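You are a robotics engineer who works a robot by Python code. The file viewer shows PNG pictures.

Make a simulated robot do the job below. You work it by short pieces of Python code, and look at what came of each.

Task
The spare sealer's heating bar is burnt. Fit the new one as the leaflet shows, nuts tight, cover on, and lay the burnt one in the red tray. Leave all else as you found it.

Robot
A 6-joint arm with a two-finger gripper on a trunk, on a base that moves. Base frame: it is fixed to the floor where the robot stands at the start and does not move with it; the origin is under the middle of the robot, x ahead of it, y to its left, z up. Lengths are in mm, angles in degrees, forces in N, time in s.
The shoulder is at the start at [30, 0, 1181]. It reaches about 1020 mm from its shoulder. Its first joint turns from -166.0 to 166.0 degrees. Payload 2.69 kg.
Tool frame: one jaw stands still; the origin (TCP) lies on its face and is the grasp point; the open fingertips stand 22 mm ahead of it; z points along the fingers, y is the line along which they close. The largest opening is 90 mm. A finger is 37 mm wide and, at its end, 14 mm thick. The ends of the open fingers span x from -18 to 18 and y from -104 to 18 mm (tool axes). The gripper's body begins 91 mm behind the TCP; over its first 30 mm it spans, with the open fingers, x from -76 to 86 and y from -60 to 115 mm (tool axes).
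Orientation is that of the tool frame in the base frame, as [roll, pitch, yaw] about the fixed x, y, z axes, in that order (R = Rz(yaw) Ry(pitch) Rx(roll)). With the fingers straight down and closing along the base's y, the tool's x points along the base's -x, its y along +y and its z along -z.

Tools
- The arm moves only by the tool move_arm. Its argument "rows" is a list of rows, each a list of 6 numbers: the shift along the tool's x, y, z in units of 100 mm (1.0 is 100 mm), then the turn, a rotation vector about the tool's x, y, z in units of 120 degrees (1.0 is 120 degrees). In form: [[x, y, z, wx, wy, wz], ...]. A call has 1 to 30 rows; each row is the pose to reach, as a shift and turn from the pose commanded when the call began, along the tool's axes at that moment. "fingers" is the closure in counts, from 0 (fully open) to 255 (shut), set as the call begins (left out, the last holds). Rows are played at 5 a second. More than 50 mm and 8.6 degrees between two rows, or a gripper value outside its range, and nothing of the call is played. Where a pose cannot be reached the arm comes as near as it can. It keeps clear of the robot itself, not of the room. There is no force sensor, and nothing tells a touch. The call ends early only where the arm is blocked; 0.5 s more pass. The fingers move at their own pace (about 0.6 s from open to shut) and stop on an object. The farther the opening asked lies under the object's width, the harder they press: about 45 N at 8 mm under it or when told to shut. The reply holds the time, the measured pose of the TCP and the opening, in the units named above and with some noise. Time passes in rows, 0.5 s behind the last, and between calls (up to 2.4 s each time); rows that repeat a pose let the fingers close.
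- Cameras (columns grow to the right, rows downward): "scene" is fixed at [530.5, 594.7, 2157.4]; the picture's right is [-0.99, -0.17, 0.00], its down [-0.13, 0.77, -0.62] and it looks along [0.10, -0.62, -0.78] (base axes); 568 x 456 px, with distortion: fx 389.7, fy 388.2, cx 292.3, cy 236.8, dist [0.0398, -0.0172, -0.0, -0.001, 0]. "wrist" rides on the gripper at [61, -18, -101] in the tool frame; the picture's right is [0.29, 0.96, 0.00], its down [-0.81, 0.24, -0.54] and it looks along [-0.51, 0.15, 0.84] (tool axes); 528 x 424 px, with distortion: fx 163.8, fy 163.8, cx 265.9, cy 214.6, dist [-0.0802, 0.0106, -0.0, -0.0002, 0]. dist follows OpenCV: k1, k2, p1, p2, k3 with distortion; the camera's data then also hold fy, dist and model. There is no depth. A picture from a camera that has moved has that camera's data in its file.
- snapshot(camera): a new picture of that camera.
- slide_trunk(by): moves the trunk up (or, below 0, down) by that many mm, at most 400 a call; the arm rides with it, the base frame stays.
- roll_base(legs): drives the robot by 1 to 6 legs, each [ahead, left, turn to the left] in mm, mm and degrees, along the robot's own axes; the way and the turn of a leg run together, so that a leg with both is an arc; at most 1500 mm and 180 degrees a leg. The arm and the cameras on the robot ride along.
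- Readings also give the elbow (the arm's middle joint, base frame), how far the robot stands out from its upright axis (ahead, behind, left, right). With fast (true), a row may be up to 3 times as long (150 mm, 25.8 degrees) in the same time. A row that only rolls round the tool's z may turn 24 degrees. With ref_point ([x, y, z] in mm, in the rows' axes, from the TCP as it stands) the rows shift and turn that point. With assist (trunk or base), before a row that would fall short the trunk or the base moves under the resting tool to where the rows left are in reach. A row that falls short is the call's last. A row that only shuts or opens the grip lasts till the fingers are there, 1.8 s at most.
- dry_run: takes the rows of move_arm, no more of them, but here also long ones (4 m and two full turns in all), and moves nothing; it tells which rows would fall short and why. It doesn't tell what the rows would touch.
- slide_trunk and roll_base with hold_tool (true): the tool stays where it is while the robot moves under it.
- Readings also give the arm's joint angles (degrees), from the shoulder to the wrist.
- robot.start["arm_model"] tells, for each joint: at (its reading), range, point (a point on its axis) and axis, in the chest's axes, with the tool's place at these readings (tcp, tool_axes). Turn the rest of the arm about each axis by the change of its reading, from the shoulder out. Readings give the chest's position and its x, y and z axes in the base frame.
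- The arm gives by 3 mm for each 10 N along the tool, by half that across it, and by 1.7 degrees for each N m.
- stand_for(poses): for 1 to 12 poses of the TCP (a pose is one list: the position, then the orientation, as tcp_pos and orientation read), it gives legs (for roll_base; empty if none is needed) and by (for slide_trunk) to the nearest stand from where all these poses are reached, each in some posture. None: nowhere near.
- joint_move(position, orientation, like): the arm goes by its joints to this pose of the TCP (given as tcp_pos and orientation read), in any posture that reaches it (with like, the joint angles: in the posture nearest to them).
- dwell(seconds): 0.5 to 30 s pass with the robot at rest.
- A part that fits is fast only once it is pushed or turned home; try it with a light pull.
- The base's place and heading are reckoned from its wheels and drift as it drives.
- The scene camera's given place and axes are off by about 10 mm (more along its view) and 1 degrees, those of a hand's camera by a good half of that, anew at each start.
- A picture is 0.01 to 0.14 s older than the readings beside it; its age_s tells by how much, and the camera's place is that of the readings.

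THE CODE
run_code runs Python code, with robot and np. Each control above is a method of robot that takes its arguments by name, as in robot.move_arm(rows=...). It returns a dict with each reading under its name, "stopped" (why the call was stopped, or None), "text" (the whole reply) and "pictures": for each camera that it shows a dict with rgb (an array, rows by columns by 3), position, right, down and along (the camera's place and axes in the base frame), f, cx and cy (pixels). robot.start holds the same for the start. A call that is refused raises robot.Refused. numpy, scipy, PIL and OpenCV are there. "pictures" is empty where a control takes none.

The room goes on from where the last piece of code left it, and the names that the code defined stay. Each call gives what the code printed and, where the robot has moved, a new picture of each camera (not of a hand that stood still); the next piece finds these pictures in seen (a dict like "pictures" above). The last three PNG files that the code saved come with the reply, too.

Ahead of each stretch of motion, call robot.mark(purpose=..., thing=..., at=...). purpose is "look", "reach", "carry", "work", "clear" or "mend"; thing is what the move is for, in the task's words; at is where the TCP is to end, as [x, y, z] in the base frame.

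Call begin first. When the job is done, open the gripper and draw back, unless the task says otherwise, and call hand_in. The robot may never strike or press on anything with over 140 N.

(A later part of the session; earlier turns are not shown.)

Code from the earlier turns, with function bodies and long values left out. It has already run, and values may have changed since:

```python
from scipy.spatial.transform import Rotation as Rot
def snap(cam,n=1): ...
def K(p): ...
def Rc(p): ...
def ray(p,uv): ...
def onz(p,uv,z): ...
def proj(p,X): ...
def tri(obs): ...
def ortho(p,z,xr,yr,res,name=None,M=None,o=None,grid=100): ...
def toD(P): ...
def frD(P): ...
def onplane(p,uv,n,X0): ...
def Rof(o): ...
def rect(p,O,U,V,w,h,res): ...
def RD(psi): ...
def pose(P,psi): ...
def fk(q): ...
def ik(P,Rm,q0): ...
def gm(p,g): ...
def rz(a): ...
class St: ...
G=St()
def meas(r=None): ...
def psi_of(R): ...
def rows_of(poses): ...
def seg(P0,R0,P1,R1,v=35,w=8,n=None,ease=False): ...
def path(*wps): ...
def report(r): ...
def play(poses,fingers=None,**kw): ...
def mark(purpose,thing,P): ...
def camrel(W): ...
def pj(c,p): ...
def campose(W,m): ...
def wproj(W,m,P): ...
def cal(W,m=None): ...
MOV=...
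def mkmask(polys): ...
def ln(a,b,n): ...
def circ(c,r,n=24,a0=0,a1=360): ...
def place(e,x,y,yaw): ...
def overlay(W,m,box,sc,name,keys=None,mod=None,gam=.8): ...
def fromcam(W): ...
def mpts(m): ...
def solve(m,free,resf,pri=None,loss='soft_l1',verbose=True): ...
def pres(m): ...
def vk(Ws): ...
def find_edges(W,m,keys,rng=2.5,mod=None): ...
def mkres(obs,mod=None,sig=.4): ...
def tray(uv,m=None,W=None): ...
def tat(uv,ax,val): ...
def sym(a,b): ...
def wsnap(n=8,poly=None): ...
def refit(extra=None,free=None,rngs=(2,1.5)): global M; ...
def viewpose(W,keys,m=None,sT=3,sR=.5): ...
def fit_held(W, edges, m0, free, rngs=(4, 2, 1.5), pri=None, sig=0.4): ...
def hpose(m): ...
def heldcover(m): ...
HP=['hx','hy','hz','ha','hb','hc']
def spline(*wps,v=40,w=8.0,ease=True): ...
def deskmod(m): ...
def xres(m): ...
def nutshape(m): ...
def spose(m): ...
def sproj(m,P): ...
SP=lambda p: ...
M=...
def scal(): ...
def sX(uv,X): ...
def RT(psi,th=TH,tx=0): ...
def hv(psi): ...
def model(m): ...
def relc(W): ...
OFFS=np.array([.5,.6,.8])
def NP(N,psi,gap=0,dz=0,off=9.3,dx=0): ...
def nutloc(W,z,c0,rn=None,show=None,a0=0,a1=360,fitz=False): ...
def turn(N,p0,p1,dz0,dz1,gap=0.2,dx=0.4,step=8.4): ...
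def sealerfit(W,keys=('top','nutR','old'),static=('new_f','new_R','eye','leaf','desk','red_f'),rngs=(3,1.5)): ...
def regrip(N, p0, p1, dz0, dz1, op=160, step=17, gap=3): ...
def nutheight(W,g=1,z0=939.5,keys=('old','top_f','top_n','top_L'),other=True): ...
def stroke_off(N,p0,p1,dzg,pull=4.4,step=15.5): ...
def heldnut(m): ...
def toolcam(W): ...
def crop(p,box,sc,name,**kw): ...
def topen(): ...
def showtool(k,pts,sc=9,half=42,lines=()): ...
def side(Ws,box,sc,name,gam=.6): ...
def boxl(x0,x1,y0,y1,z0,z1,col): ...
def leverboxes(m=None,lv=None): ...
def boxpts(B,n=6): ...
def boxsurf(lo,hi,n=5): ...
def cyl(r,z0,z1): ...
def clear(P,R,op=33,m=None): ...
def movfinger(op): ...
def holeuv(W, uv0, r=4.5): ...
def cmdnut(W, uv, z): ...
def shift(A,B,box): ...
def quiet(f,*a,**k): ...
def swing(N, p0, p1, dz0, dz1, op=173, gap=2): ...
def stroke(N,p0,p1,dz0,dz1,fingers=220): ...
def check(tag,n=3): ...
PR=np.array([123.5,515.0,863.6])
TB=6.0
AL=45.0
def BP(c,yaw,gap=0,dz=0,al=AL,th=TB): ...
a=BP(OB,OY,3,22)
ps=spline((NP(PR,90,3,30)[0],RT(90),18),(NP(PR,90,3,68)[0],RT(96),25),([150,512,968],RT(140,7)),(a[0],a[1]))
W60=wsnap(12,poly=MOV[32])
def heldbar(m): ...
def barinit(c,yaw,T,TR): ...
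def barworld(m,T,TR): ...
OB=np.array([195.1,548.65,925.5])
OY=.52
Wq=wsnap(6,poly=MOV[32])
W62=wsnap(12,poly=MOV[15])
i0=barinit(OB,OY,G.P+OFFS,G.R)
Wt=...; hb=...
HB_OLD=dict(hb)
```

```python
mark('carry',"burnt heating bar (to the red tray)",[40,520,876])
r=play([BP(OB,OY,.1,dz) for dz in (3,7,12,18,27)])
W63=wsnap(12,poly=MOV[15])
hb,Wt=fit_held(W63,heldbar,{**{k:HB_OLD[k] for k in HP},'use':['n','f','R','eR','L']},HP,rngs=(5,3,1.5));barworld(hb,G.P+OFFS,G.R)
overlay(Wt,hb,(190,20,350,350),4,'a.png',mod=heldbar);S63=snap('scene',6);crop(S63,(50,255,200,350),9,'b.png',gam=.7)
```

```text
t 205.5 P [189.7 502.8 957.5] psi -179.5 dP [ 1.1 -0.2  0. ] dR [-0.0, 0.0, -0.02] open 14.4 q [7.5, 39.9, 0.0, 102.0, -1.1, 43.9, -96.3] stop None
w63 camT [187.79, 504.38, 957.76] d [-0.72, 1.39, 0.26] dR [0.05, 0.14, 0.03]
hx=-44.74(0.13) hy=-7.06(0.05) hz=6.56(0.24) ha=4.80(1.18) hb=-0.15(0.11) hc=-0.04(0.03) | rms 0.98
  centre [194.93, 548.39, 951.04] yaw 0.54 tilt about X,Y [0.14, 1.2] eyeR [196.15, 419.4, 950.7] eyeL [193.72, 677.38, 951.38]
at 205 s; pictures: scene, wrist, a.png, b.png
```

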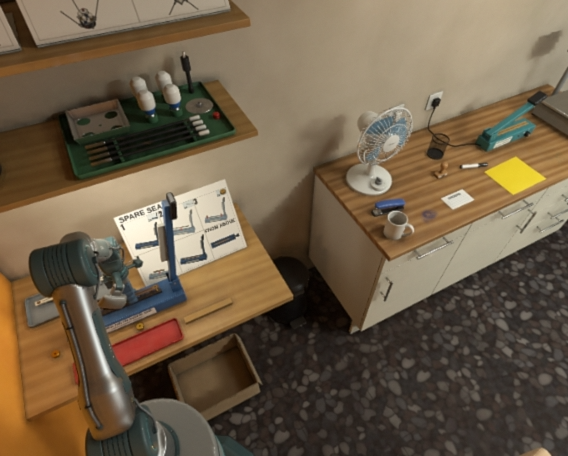

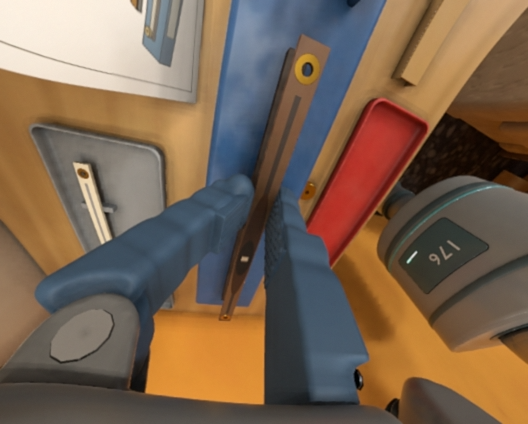

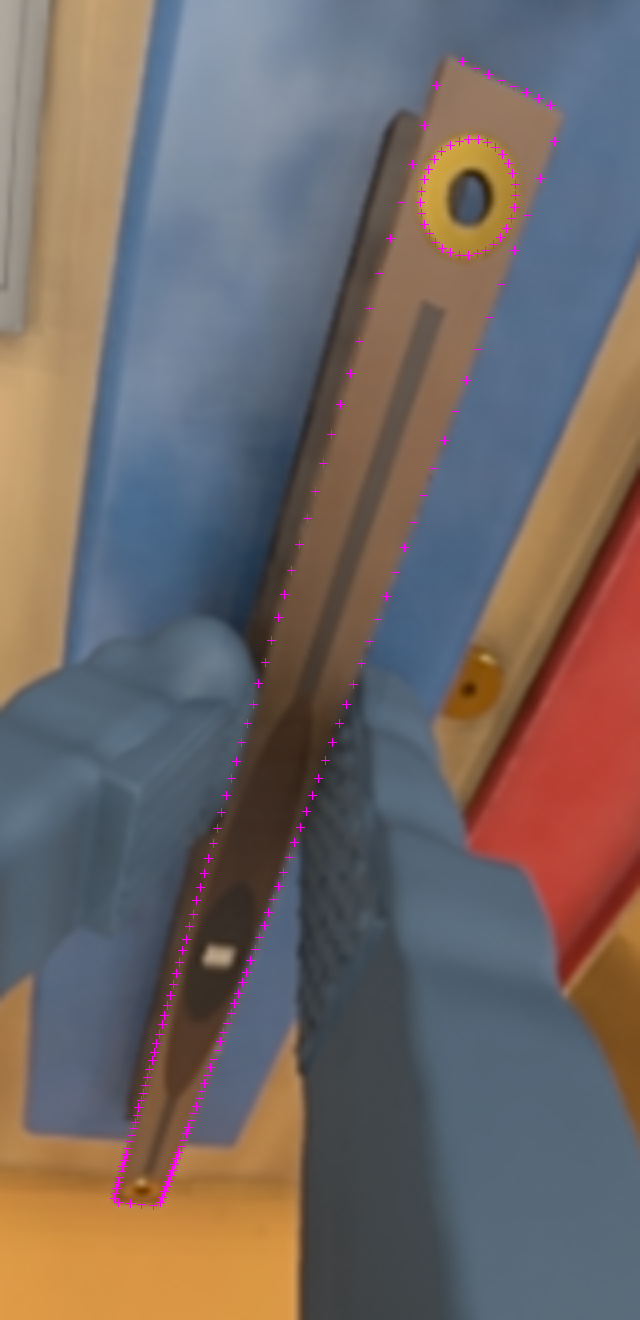

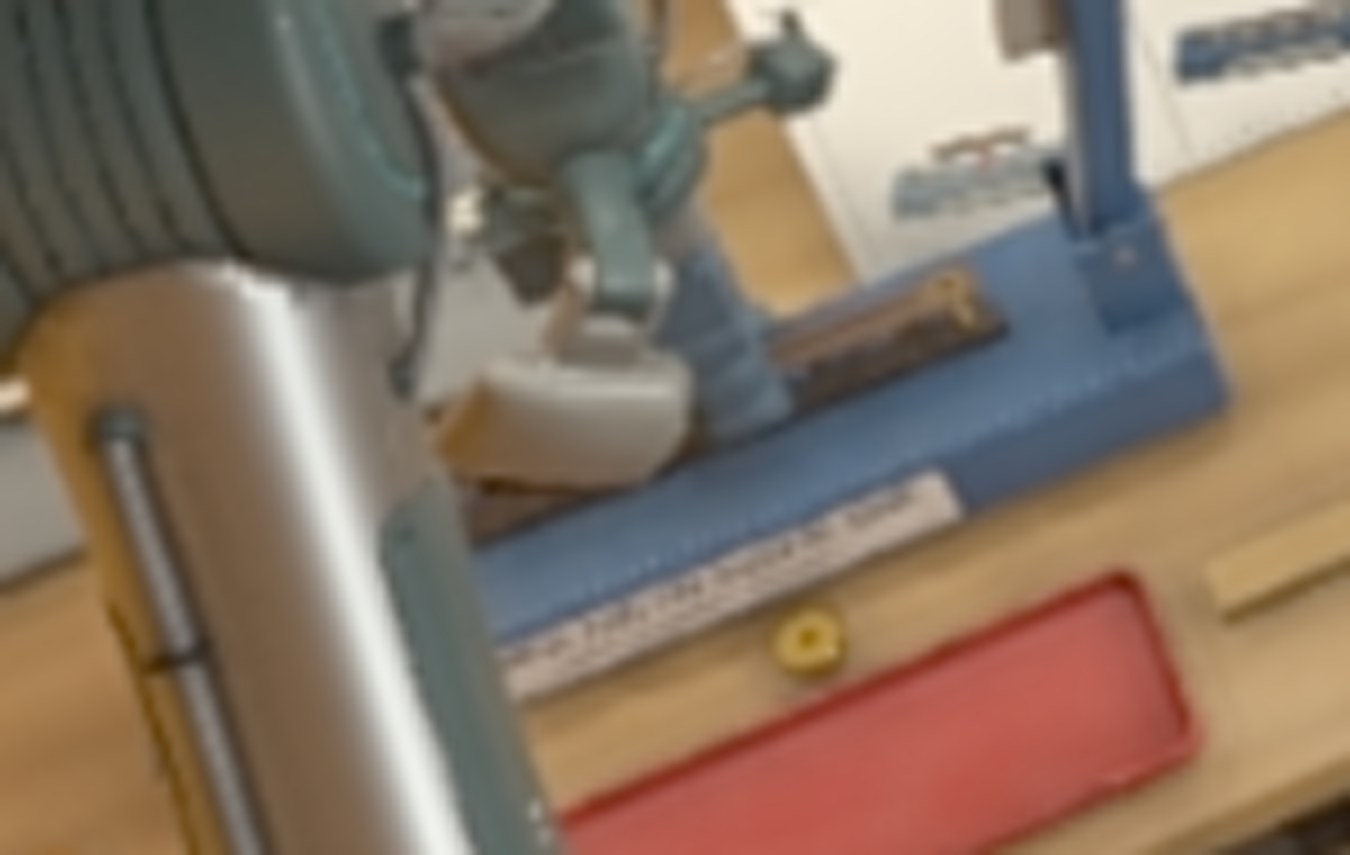

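```python
import inspect
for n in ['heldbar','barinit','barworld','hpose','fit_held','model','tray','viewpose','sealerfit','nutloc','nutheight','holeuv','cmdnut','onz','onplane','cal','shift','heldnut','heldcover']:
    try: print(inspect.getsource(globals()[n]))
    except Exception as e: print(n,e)
print(M); print(G.P, G.R, HP, hb, HB_OLD)
S=snap('scene',4); crop(S,(100,60,480,400),3,'s.png')
crop(W63,(0,0,528,424),2,'w.png')
```

```text
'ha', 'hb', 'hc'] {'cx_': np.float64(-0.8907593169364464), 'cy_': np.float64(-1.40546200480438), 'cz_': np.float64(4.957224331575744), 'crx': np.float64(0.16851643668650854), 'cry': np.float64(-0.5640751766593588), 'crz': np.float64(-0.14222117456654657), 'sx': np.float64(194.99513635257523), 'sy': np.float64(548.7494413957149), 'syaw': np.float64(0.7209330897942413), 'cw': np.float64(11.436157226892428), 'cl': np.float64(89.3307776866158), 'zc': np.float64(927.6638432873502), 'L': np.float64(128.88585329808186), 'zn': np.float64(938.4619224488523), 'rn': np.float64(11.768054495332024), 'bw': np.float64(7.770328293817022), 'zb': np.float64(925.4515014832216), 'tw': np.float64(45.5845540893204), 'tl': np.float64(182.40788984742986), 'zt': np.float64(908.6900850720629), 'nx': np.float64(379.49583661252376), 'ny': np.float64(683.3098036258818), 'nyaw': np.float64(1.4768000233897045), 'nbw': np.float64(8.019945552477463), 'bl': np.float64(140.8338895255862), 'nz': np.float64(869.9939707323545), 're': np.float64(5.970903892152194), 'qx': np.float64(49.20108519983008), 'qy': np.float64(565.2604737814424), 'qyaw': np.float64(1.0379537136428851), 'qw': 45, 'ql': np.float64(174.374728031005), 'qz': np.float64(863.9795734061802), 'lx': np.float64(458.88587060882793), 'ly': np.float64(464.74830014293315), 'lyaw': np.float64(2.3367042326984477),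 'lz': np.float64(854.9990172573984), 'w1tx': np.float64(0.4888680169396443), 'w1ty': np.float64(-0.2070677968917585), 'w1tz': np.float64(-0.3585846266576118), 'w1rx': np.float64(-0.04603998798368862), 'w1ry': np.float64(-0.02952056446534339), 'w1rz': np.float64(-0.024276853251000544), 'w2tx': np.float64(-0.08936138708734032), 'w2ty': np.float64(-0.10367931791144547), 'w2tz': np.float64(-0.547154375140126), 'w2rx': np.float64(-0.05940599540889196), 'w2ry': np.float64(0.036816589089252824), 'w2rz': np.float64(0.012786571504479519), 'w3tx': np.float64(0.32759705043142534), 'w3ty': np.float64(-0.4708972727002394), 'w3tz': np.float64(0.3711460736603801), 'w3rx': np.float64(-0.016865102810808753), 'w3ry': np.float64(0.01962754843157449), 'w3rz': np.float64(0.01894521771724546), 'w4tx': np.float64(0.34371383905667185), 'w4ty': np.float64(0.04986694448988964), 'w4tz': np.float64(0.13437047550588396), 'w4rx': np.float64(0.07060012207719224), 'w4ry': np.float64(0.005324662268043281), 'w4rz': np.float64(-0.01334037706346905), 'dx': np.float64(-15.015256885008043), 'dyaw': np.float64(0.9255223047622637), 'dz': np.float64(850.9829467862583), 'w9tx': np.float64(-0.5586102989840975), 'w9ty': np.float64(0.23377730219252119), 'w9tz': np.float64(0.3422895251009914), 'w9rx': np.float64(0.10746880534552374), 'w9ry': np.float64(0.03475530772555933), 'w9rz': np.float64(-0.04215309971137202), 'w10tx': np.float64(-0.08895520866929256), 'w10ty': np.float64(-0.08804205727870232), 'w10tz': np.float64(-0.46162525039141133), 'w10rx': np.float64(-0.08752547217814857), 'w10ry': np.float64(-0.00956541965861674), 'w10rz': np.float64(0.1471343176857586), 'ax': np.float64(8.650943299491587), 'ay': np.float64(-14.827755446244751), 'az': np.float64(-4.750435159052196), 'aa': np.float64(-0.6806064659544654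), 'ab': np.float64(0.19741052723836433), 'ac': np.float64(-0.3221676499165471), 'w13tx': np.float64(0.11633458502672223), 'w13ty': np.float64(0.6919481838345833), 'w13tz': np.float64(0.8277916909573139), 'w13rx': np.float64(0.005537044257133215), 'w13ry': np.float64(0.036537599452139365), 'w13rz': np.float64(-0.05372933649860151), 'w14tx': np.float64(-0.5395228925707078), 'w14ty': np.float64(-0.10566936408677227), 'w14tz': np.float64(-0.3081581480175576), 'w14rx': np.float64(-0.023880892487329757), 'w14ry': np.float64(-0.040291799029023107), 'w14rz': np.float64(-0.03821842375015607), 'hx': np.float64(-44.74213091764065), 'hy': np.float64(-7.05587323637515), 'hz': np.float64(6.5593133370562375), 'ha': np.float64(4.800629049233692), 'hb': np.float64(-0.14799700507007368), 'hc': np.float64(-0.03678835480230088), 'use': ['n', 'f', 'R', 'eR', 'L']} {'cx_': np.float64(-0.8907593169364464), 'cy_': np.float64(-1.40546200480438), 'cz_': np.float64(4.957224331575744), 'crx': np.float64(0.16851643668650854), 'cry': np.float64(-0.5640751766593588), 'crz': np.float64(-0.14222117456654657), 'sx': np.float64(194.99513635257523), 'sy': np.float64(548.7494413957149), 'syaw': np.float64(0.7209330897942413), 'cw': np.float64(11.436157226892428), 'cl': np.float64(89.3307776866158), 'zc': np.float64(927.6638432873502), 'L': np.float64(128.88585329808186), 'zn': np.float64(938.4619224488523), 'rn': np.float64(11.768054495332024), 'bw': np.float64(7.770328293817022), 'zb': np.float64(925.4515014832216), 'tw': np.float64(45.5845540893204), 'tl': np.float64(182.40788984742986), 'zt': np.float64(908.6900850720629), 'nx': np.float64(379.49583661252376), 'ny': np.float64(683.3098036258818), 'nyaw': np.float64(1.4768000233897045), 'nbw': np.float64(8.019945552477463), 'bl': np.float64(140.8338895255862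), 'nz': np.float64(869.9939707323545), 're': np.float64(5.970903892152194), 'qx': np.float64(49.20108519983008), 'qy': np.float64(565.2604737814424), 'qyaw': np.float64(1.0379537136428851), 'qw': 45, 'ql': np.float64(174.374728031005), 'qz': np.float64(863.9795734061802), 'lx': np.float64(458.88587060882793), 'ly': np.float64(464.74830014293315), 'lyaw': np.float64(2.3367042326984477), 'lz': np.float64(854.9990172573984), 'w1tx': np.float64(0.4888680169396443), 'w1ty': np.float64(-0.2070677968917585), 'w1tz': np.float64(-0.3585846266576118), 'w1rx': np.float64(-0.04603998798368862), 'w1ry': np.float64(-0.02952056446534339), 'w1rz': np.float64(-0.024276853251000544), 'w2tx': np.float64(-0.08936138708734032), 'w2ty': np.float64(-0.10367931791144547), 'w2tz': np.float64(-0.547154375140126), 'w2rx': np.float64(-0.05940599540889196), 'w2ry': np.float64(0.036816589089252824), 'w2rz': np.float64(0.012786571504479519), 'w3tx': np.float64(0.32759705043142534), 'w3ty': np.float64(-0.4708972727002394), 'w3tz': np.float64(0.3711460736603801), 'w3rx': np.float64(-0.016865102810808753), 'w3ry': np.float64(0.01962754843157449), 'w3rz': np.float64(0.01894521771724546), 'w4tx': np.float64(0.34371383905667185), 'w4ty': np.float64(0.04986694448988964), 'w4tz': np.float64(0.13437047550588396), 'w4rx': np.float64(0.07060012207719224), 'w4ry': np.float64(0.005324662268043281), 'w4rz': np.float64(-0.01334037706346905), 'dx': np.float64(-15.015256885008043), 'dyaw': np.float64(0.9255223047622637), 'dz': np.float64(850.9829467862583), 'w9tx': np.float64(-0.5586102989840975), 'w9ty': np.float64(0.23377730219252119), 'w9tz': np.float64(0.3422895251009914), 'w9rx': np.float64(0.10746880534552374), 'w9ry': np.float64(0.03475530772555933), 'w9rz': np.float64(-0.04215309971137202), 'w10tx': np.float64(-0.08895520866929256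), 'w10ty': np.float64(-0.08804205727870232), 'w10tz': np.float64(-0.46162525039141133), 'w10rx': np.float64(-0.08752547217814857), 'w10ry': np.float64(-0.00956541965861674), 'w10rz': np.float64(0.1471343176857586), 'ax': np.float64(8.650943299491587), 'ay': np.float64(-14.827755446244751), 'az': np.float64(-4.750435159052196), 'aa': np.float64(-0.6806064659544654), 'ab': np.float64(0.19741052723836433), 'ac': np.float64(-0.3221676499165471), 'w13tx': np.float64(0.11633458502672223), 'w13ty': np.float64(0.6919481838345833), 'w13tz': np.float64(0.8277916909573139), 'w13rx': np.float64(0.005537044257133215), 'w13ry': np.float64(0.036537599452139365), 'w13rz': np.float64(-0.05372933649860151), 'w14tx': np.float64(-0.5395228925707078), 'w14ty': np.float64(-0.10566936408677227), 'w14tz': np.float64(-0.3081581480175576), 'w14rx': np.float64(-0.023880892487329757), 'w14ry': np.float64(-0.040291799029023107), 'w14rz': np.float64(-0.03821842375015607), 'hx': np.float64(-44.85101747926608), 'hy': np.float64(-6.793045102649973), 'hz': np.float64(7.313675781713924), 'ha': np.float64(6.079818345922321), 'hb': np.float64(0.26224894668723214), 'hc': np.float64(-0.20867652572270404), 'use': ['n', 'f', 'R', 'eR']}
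at 205 s; pictures: s.png, w.png
```

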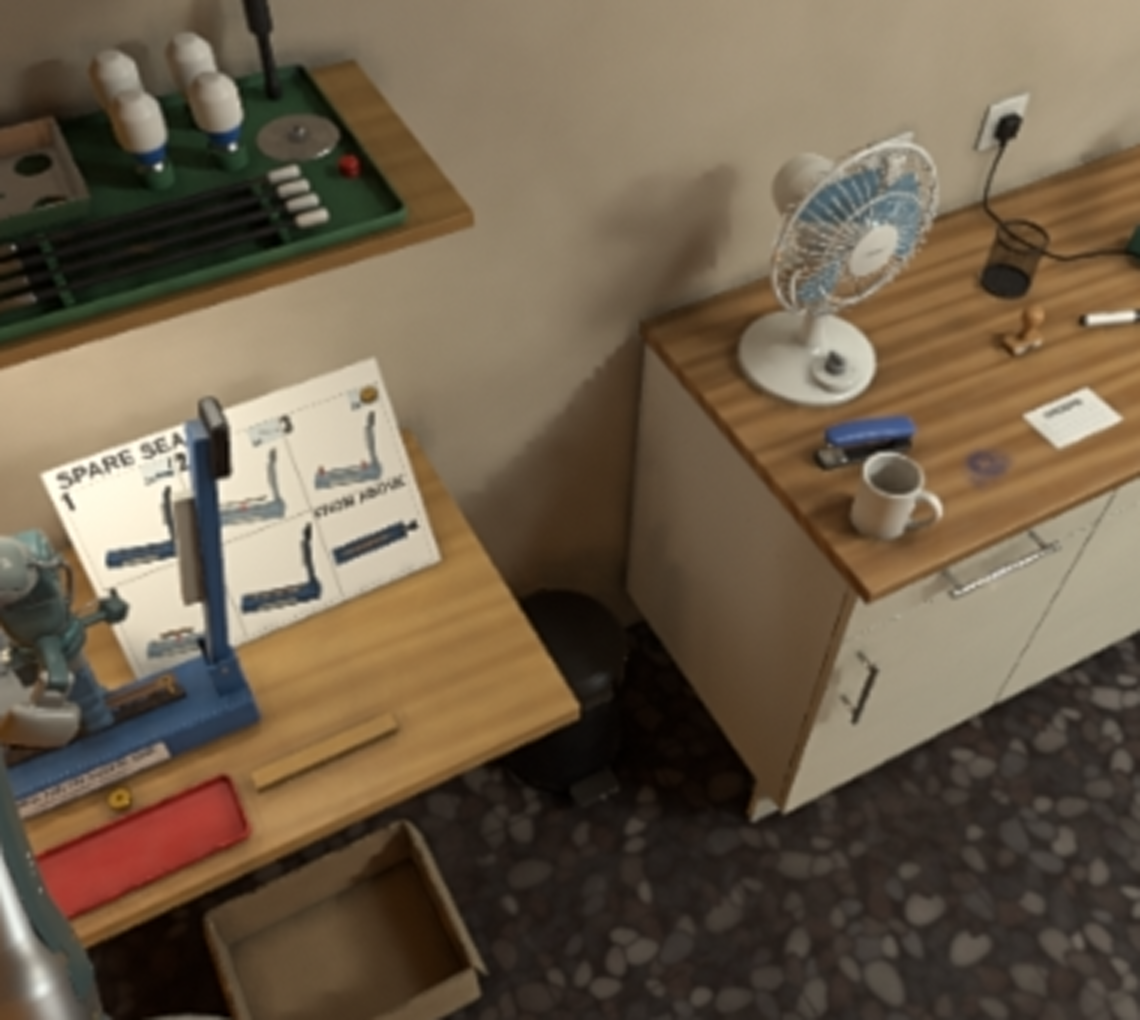

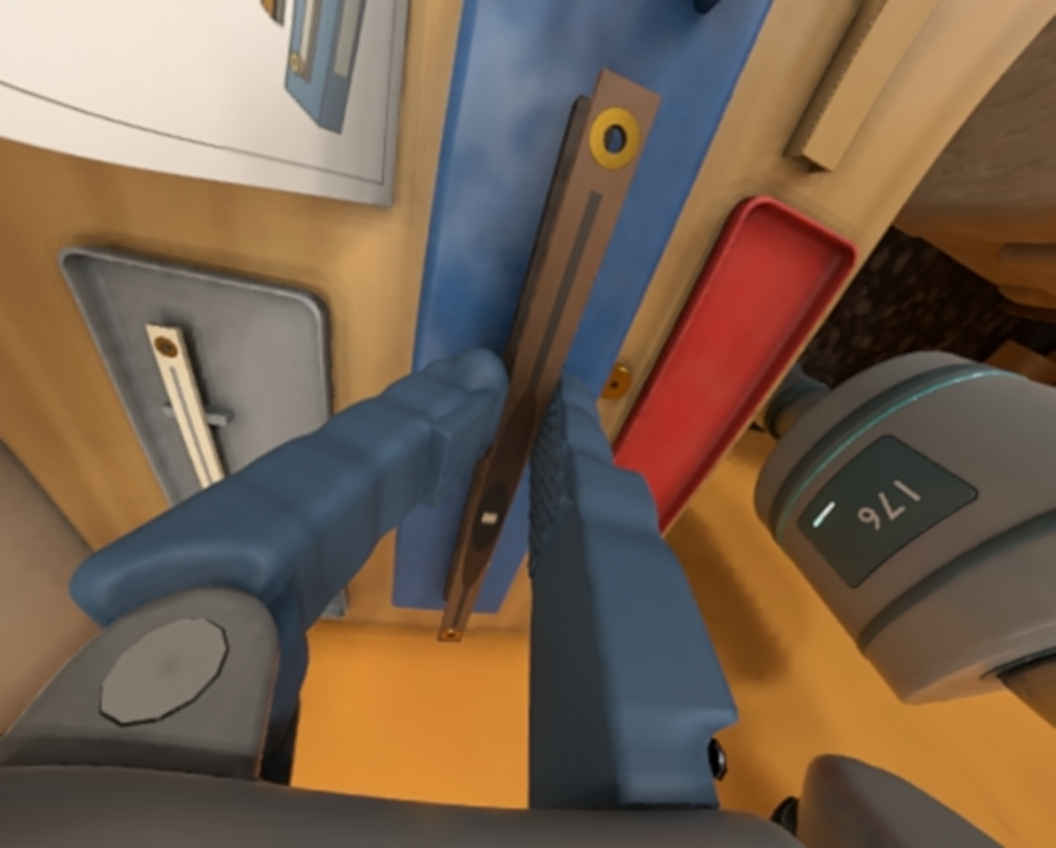

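```python
Pt,Rt=BP([47.5,565,870.0],1.0,0,0)
print(Pt)
mark('carry','burnt bar to the red tray',Pt)
ps=spline(((125,510,958),G.R,30),(Pt+[6,-1,62],Rt,30),(Pt+[0,0,14],Rt,22),(Pt,Rt,6))
print(len(ps),np.round([p[0] for p in ps],1))
r=play(ps)
W64=wsnap(4,poly=MOV[15]);S=snap('scene',3)
crop(W64,(0,0,528,424),2,'w.png');crop(S,(20,200,280,400),4,'s.png')
```

```text
[ 41.4 519.3 875. ]
10 [[160.4 506.1 957.9]
 [132.6 509.2 958. ]
 [102.2 512.4 956.2]
 [ 69.1 515.9 949. ]
 [ 48.5 518.1 938.7]
 [ 44.  518.8 920.8]
 [ 41.7 519.2 896.5]
 [ 41.4 519.3 884.8]
 [ 41.4 519.3 877.8]
 [ 41.4 519.3 875. ]]
t 207.7 P [ 43.1 519.4 875.5] psi -179.0 dP [1.7 0.1 0.5] dR [-0.1, -0.0, 0.0] open 14.4 q [7.6, 39.1, 0.0, 128.5, -2.7, 18.2, -95.1] stop None
w64 camT [42.59, 519.57, 876.79] d [1.2, 0.27, 1.79] dR [-0.02, -0.03, -0.0]
at 208 s; pictures: scene, wrist, w.png, s.png
```

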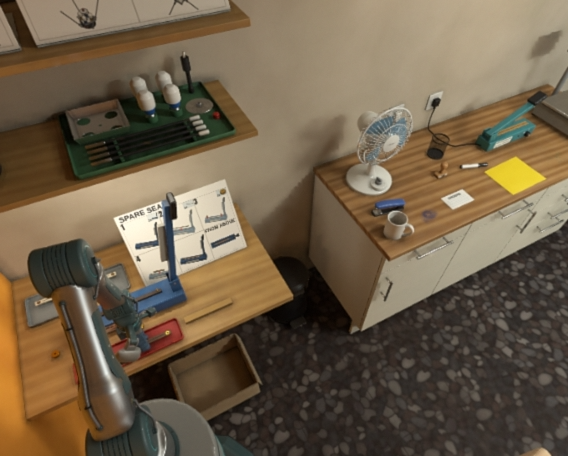

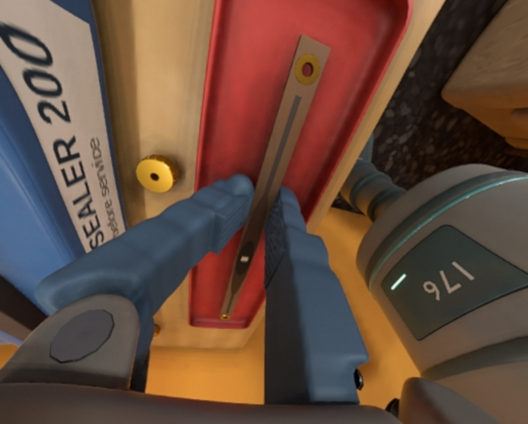

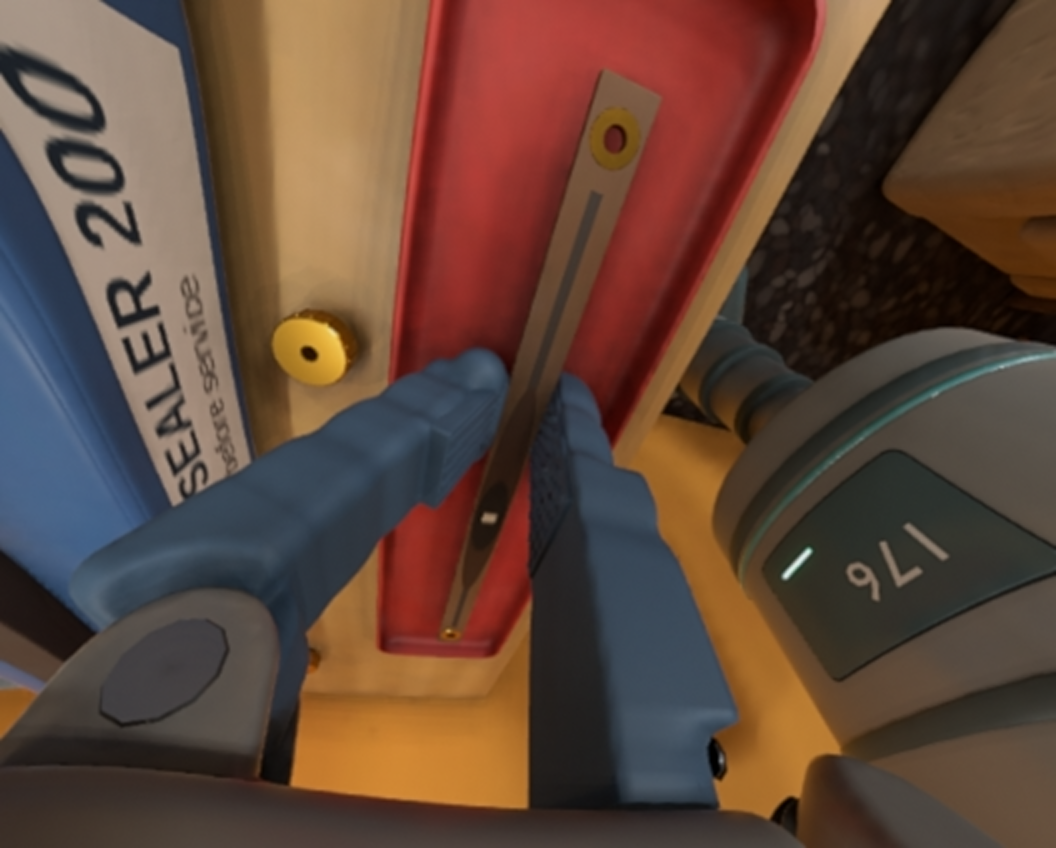

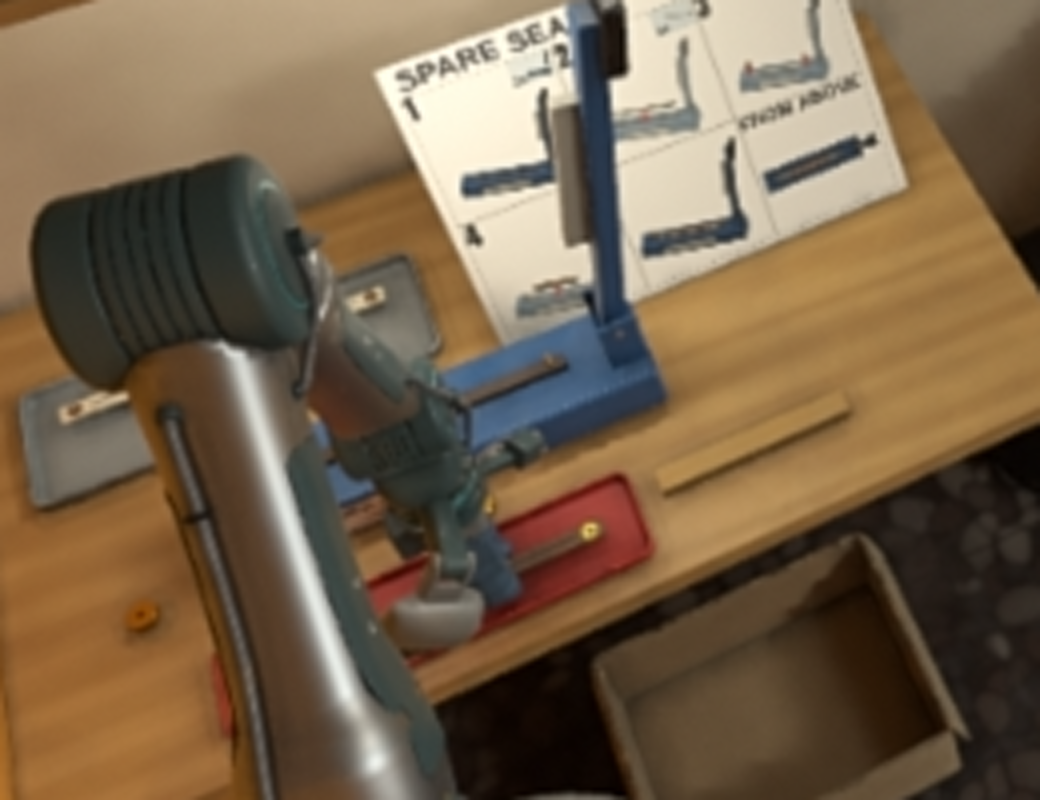

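```python
print({k:v for k,v in G.last.items() if k not in('pictures','text')})
NB=np.array([379.5,683.3,870.]);NY=1.5
Pn,Rn=BP(NB,NY,3,0)
r=robot.dry_run(rows=rows_of([(G.P+[0,0,90],G.R),(Pn+[0,0,90],Rn),(Pn,Rn)]));print(r['text'])
print(toD(G.last['elbow']) if 'elbow' in G.last else None)
```

```text
{'stopped': None, 'time_s': 207.7, 'tcp_pos': [1099.7, 112.1, 875.5], 'orientation': [174.0, -0.1, -142.4], 'opening': 14.4, 'joint angles': [7.6, 39.1, 0.0, 128.5, -2.7, 18.2, -95.1], 'elbow': [1052.5, 197.8, 1473.3], "joints allow a turn about the tool's z of": [270.0, -70.0], 'trunk travel left (down, up)': [-250.0, 290.0], 'robot x, y, heading': [892.7, 466.2, -52.4], 'stands out': [484.0, 270.0, 270.0, 270.0], 'chest position': [893.9, 468.5, 1180.1], 'chest axes': [[0.6088, -0.7933, -0.0029], [0.7933, 0.6088, 0.0003], [0.0015, -0.0025, 1.0]]}
every row is in reach
[ -53.8  532.6 1473.3]
at 208 s; pictures: scene, wrist
```

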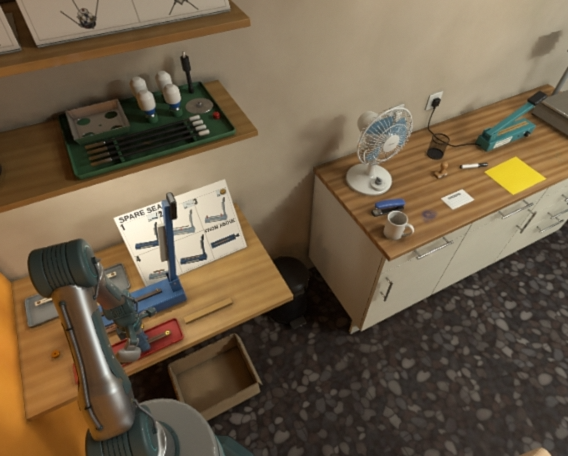

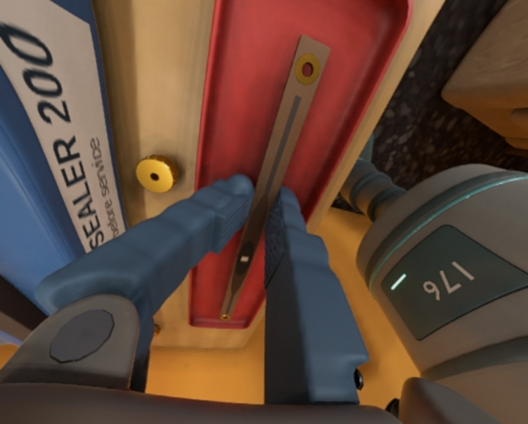

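```python
CH=np.array(G.last['chest position']);CA=np.array(G.last['chest axes']).T
def armpts(P,R,q0=None):
    Pb=frD(P);Rb=np.stack([frD(R[:,i])-frD([0,0,0]) for i in range(3)],1)
    q,e=ik((Pb-CH)@CA,CA.T@Rb,q0 if q0 is not None else G.last['joint angles'])
    p,_,pts=fk(q);return q,e,np.array([toD(CA@x+CH) for x in pts])
for P_,R_ in [(G.P,G.R),(np.array([200,560,965.]),Rn),(np.array([300,610,965.]),Rn),(Pn+[0,0,90],Rn),(Pn+[0,0,30],Rn),(Pn,Rn)]:
    q,e,pts=armpts(P_,R_);print(np.round(P_),np.round(q,0),round(e,2));print('   ',np.round(pts[[1,3,4,5,6]]).tolist())
S=snap('scene',3);crop(S,(0,0,300,330),3,'s.png',grid=20)
```

```text
[ 41. 519. 875.] [  8.  39.   0. 128.  -3.  18. -95.] 0.0
    [[-339.0, 567.0, 1181.0], [-52.0, 533.0, 1469.0], [12.0, 526.0, 1360.0], [66.0, 520.0, 1112.0], [59.0, 520.0, 1042.0]]
[200. 560. 965.] [  2.  40.   0. 100.  -0.  46. -92.] 0.0
    [[-339.0, 567.0, 1181.0], [-46.0, 563.0, 1464.0], [62.0, 562.0, 1397.0], [225.0, 561.0, 1202.0], [218.0, 560.0, 1132.0]]
[300. 610. 965.] [ -3.  52.   0.  75.   0.  58. -88.] 0.0
    [[-339.0, 567.0, 1181.0], [5.0, 589.0, 1399.0], [124.0, 597.0, 1357.0], [325.0, 611.0, 1202.0], [318.0, 610.0, 1132.0]]
[371. 637. 965.] [ -5.  64.   0.  51.   0.  71. -86.] 0.0
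    [[-339.0, 567.0, 1181.0], [41.0, 604.0, 1323.0], [166.0, 616.0, 1309.0], [396.0, 638.0, 1202.0], [388.0, 638.0, 1132.0]]
[371. 637. 905.] [ -5.  69.   0.  51.   0.  67. -86.] 0.0
    [[-339.0, 567.0, 1181.0], [52.0, 605.0, 1291.0], [175.0, 617.0, 1267.0], [396.0, 638.0, 1142.0], [388.0, 638.0, 1072.0]]
[371. 637. 875.] [ -5.  72.   0.  50.   0.  65. -86.] 0.0
    [[-339.0, 567.0, 1181.0], [56.0, 605.0, 1272.0], [179.0, 617.0, 1244.0], [396.0, 638.0, 1112.0], [388.0, 638.0, 1042.0]]
at 208 s; pictures: s.png
```

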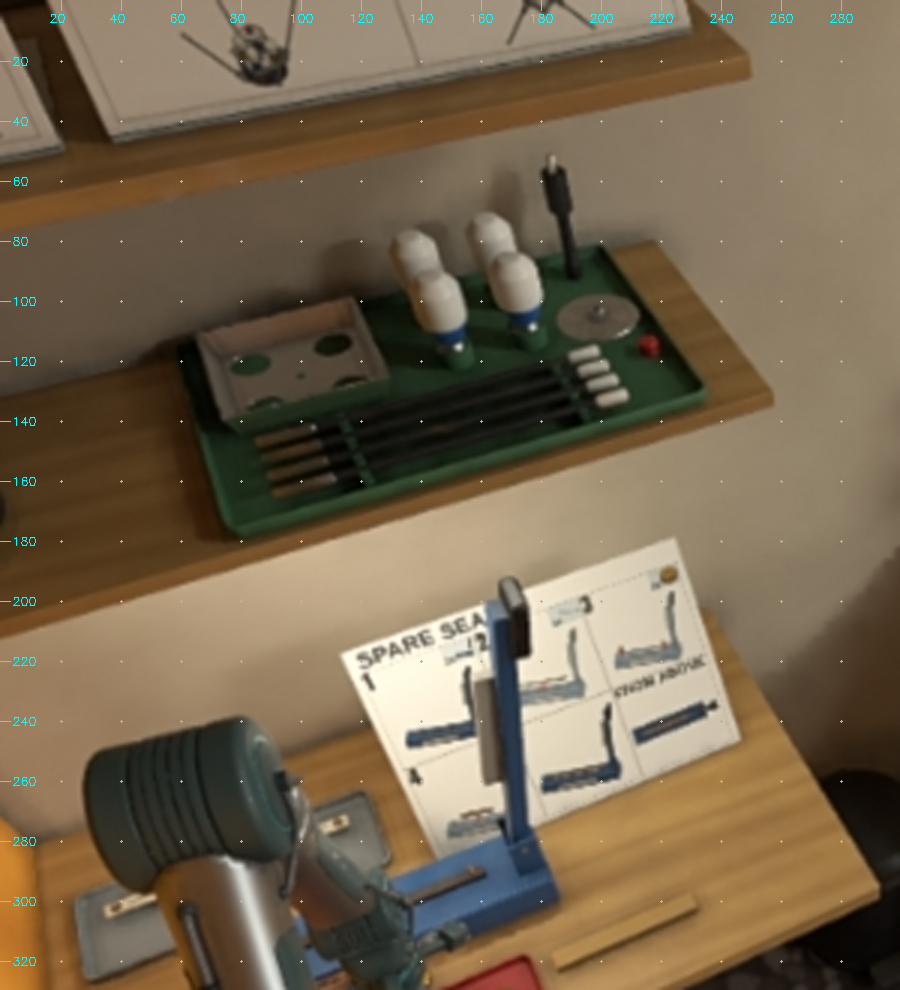

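```python
P0=G.P.copy();R0_=G.R
mark('clear','burnt bar in the red tray',P0+[-1,0,30])
play([(P0,R0_),(P0,R0_),(P0+[-1,0,1],R0_),(P0+[-1.5,0,8],R0_),(P0+[-1,0,30],R0_)],fingers=173)
W65=wsnap(3,poly=MOV[32]);crop(W65,(130,0,430,340),3,'w0.png')
Ph,Rh=BP(NB,NY,4,30)
mark('reach','new heating bar',BP(NB,NY,.1,.4)[0])
ps=spline(((85,532,965),G.R,36),((200,572,980),G.R,42),((325,621,965),Rh,42),(Ph+[-3,-1,20],Rh,30),(Ph,Rh,14))
print(len(ps),np.round([p[0] for p in ps],0).tolist())
r=play(ps)
W66=wsnap(8,poly=MOV[32]);S=snap('scene',3)
crop(W66,(0,0,528,424),2,'w.png');crop(S,(20,200,280,400),4,'s.png')
```

```text
t 209.4 P [ 40.2 518.6 905.9] psi -179.0 dP [-0.2 -0.7  0.9] dR [-0.1, -0.0, 0.0] open 28.4 q [7.6, 34.6, 0.0, 129.3, -2.2, 21.9, -95.6] stop None
w65 camT [40.84, 520.18, 905.45] d [0.46, 0.88, 0.45] dR [-0.04, -0.07, 0.06]
12 [[57.0, 524.0, 940.0], [81.0, 531.0, 963.0], [112.0, 541.0, 972.0], [152.0, 555.0, 977.0], [194.0, 570.0, 980.0], [234.0, 585.0, 979.0], [275.0, 601.0, 975.0], [311.0, 616.0, 968.0], [339.0, 626.0, 958.0], [362.0, 635.0, 935.0], [368.0, 637.0, 918.0], [370.0, 637.0, 905.0]]
t 212.9 P [370.4 636.5 906. ] psi -178.5 dP [ 0.6 -1.   1. ] dR [-0.0, 0.0, -0.0] open 28.4 q [-4.5, 67.2, 0.0, 53.2, 0.5, 65.2, -86.3] stop None
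w66 camT [370.67, 636.84, 905.3] d [0.89, -0.61, 0.3] dR [-0.08, -0.08, -0.02]
at 213 s; pictures: scene, wrist, w0.png, w.png, s.png
```

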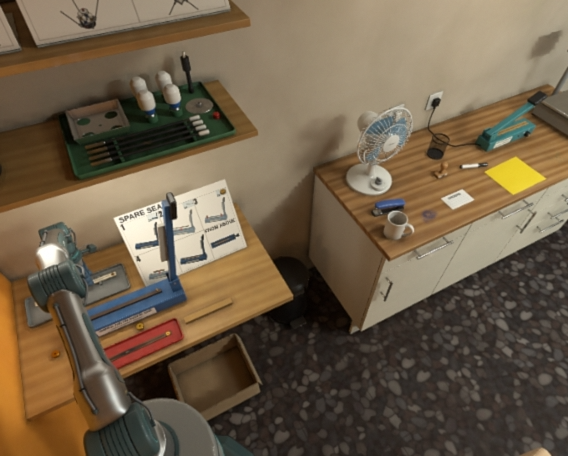

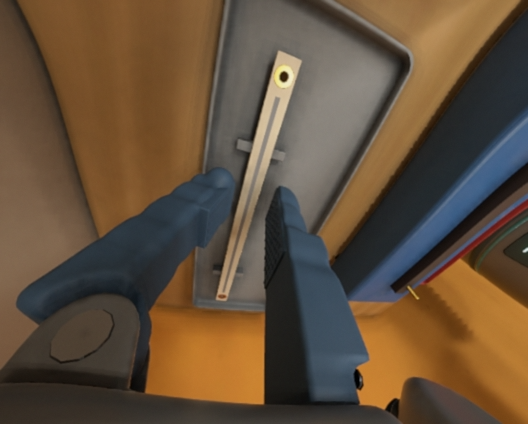

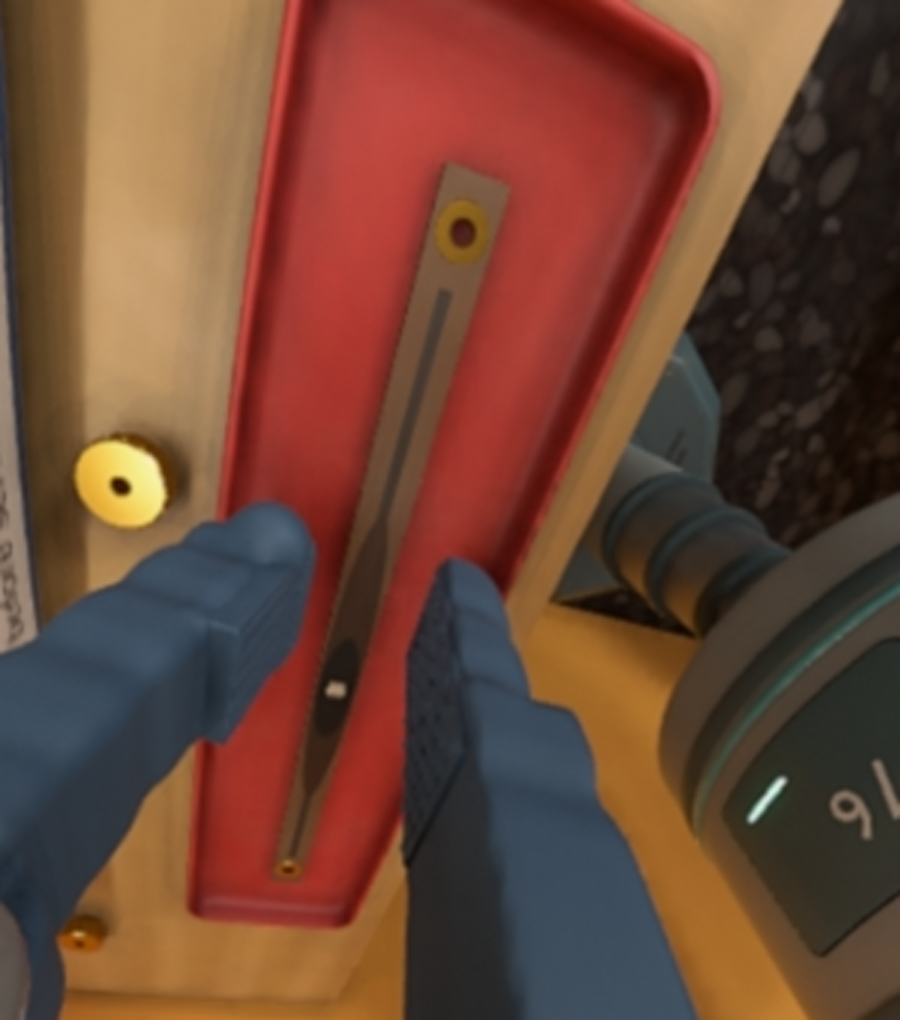

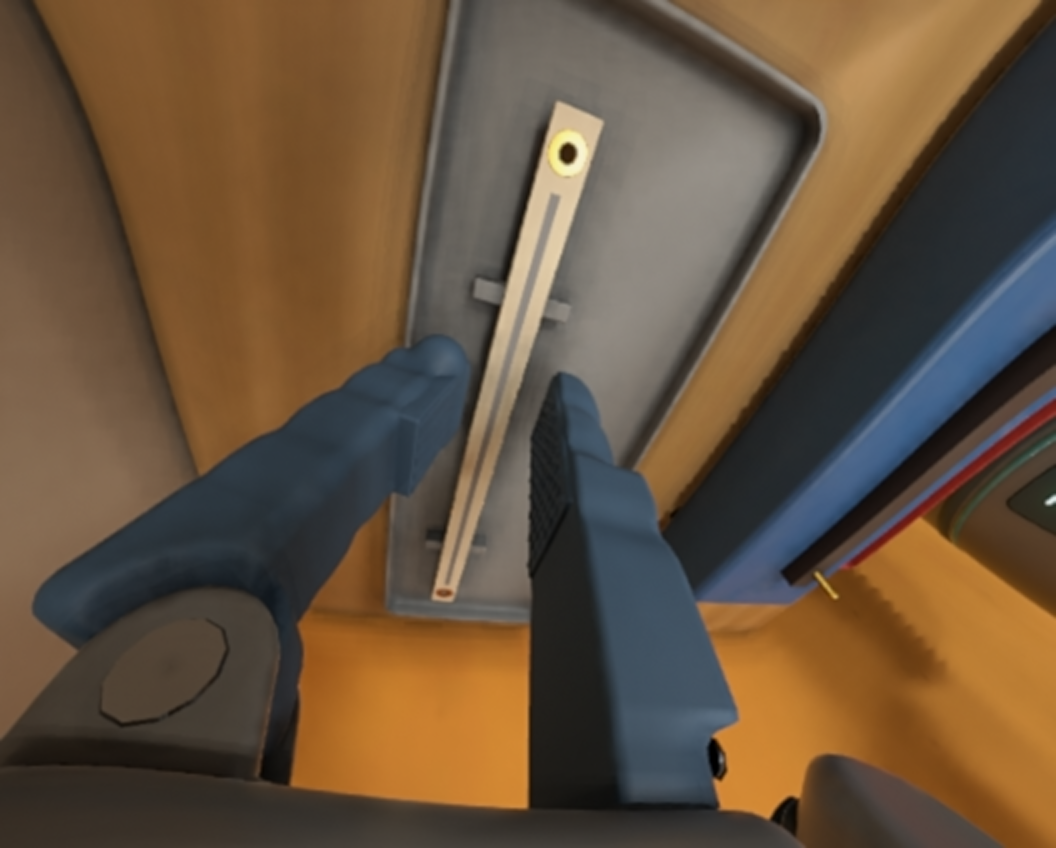

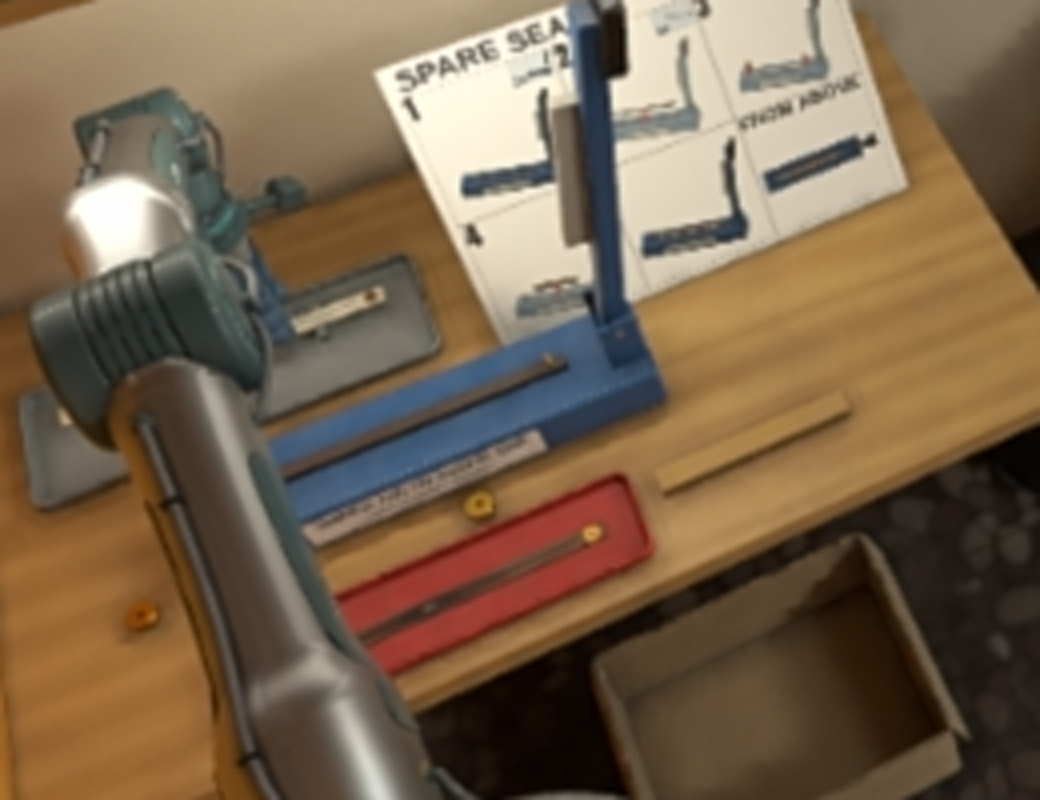

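```python
T,TR=G.P+OFFS,G.R
i0=barinit(NB,NY,T,TR);print({k:round(v,2) for k,v in i0.items()})
i0['use']=['n','f','R','eR','L']
nb,Wt=fit_held(W66,heldbar,i0,HP,pri={'ha':(i0['ha'],.3),'hb':(i0['hb'],.3)},rngs=(3,2,1.5))
barworld(nb,T,TR);barworld(nb,W66['T'],W66['TR'])
overlay(Wt,nb,(200,40,330,310),4,'o.png',mod=heldbar,gam=1.3)
i1=dict(nb);i1['use']=['R','eR','L','sn','sf'];
nb2,Wt=fit_held(W66,heldbar,i1,HP,pri={'ha':(i0['ha'],.3),'hb':(i0['hb'],.3)},rngs=(1.5,1.2));barworld(nb2,T,TR)
crop(W66,(260,45,310,100),14,'e.png',gam=1.3)
```

```text
{'hx': np.float64(-45.0), 'hy': np.float64(-14.09), 'hz': np.float64(34.52), 'ha': np.float64(6.0), 'hb': np.float64(0.0), 'hc': np.float64(0.0)}
hx=-46.49(0.11) hy=-16.66(0.04) hz=34.22(0.29) ha=5.82(0.30) hb=0.15(0.13) hc=0.20(0.02) | rms 0.56
  centre [382.05, 684.86, 870.02] yaw 1.32 tilt about X,Y [-0.18, 0.17] eyeR [385.02, 555.89, 870.41] eyeL [379.08, 813.82, 869.64]
  centre [382.51, 683.6, 869.48] yaw 1.30 tilt about X,Y [-0.26, 0.09] eyeR [385.44, 554.63, 870.05] eyeL [379.58, 812.56, 868.91]
hx=-46.29(0.13) hy=-16.50(0.04) hz=34.91(0.33) ha=5.93(0.30) hb=0.00(0.15) hc=0.18(0.03) | rms 0.5
  centre [381.83, 684.65, 869.36] yaw 1.32 tilt about X,Y [-0.02, 0.07] eyeR [384.81, 555.69, 869.4] eyeL [378.85, 813.62, 869.31]
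at 213 s; pictures: o.png, e.png
```

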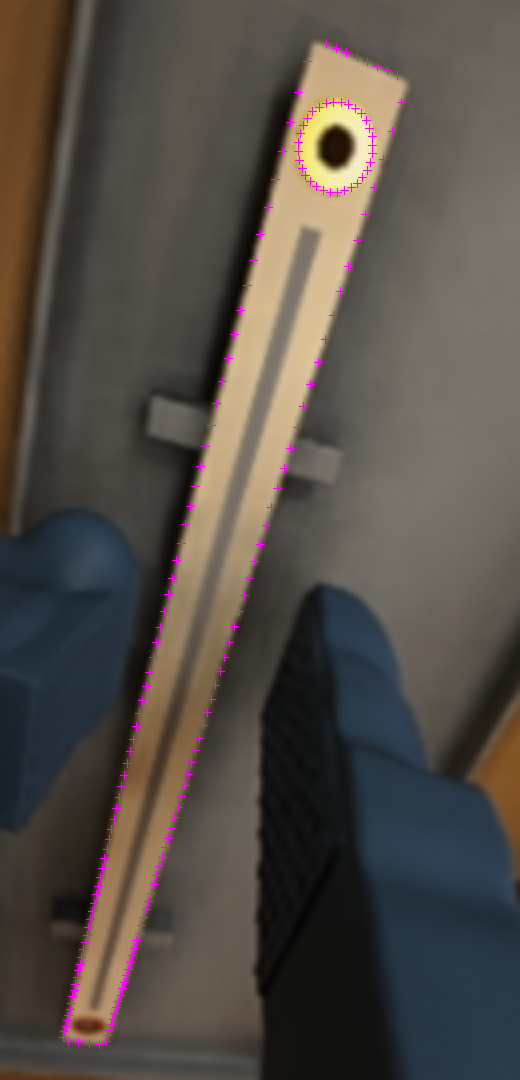

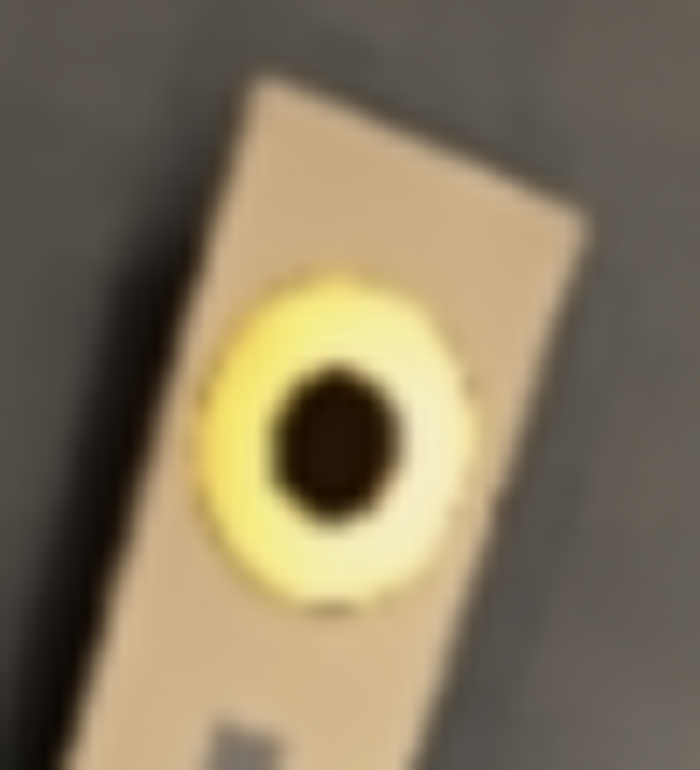

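```python
NB=np.array([381.9,684.7,869.6]);NY=1.32
Pg,Rg=BP(NB,NY,.1,.3)
mark('reach','new heating bar',Pg)
ps=[BP(NB,NY,4,20),BP(NB,NY,3.2,8),BP(NB,NY,2.2,2),BP(NB,NY,.8,.5),(Pg,Rg)]
r=play(ps)
W67=wsnap(6,poly=MOV[32])
T,TR=G.P+OFFS,G.R
i0=barinit(NB,NY,T,TR);print({k:round(float(v),2) for k,v in i0.items()})
i0['use']=['n','f','R','eR','L']
nb,Wt=fit_held(W67,heldbar,i0,HP,pri={'ha':(i0['ha'],.3),'hb':(i0['hb'],.3)},rngs=(3,2,1.5));barworld(nb,T,TR)
overlay(Wt,nb,(200,20,350,330),3,'o.png',mod=heldbar,gam=1.0)
```

```text
t 214.1 P [376.4 637.8 875.9] psi -178.5 dP [ 0.5 -1.1  1. ] dR [0.0, -0.1, 0.18] open 28.4 q [-4.6, 71.4, 0.0, 49.2, 0.5, 65.1, -86.2] stop None
w67 camT [377.62, 638.6, 875.97] d [1.68, -0.36, 1.07] dR [-0.03, -0.06, 0.15]
{'hx': -45.0, 'hy': -7.1, 'hz': 5.39, 'ha': 6.0, 'hb': 0.0, 'hc': 0.0}
hx=-44.71(0.10) hy=-7.94(0.04) hz=5.83(0.22) ha=5.71(0.29) hb=0.09(0.10) hc=-0.03(0.02) | rms 0.77
  centre [382.69, 684.43, 869.07] yaw 1.36 tilt about X,Y [-0.1, 0.29] eyeR [385.76, 555.46, 869.27] eyeL [379.62, 813.39, 868.88]
at 214 s; pictures: scene, wrist, o.png
```

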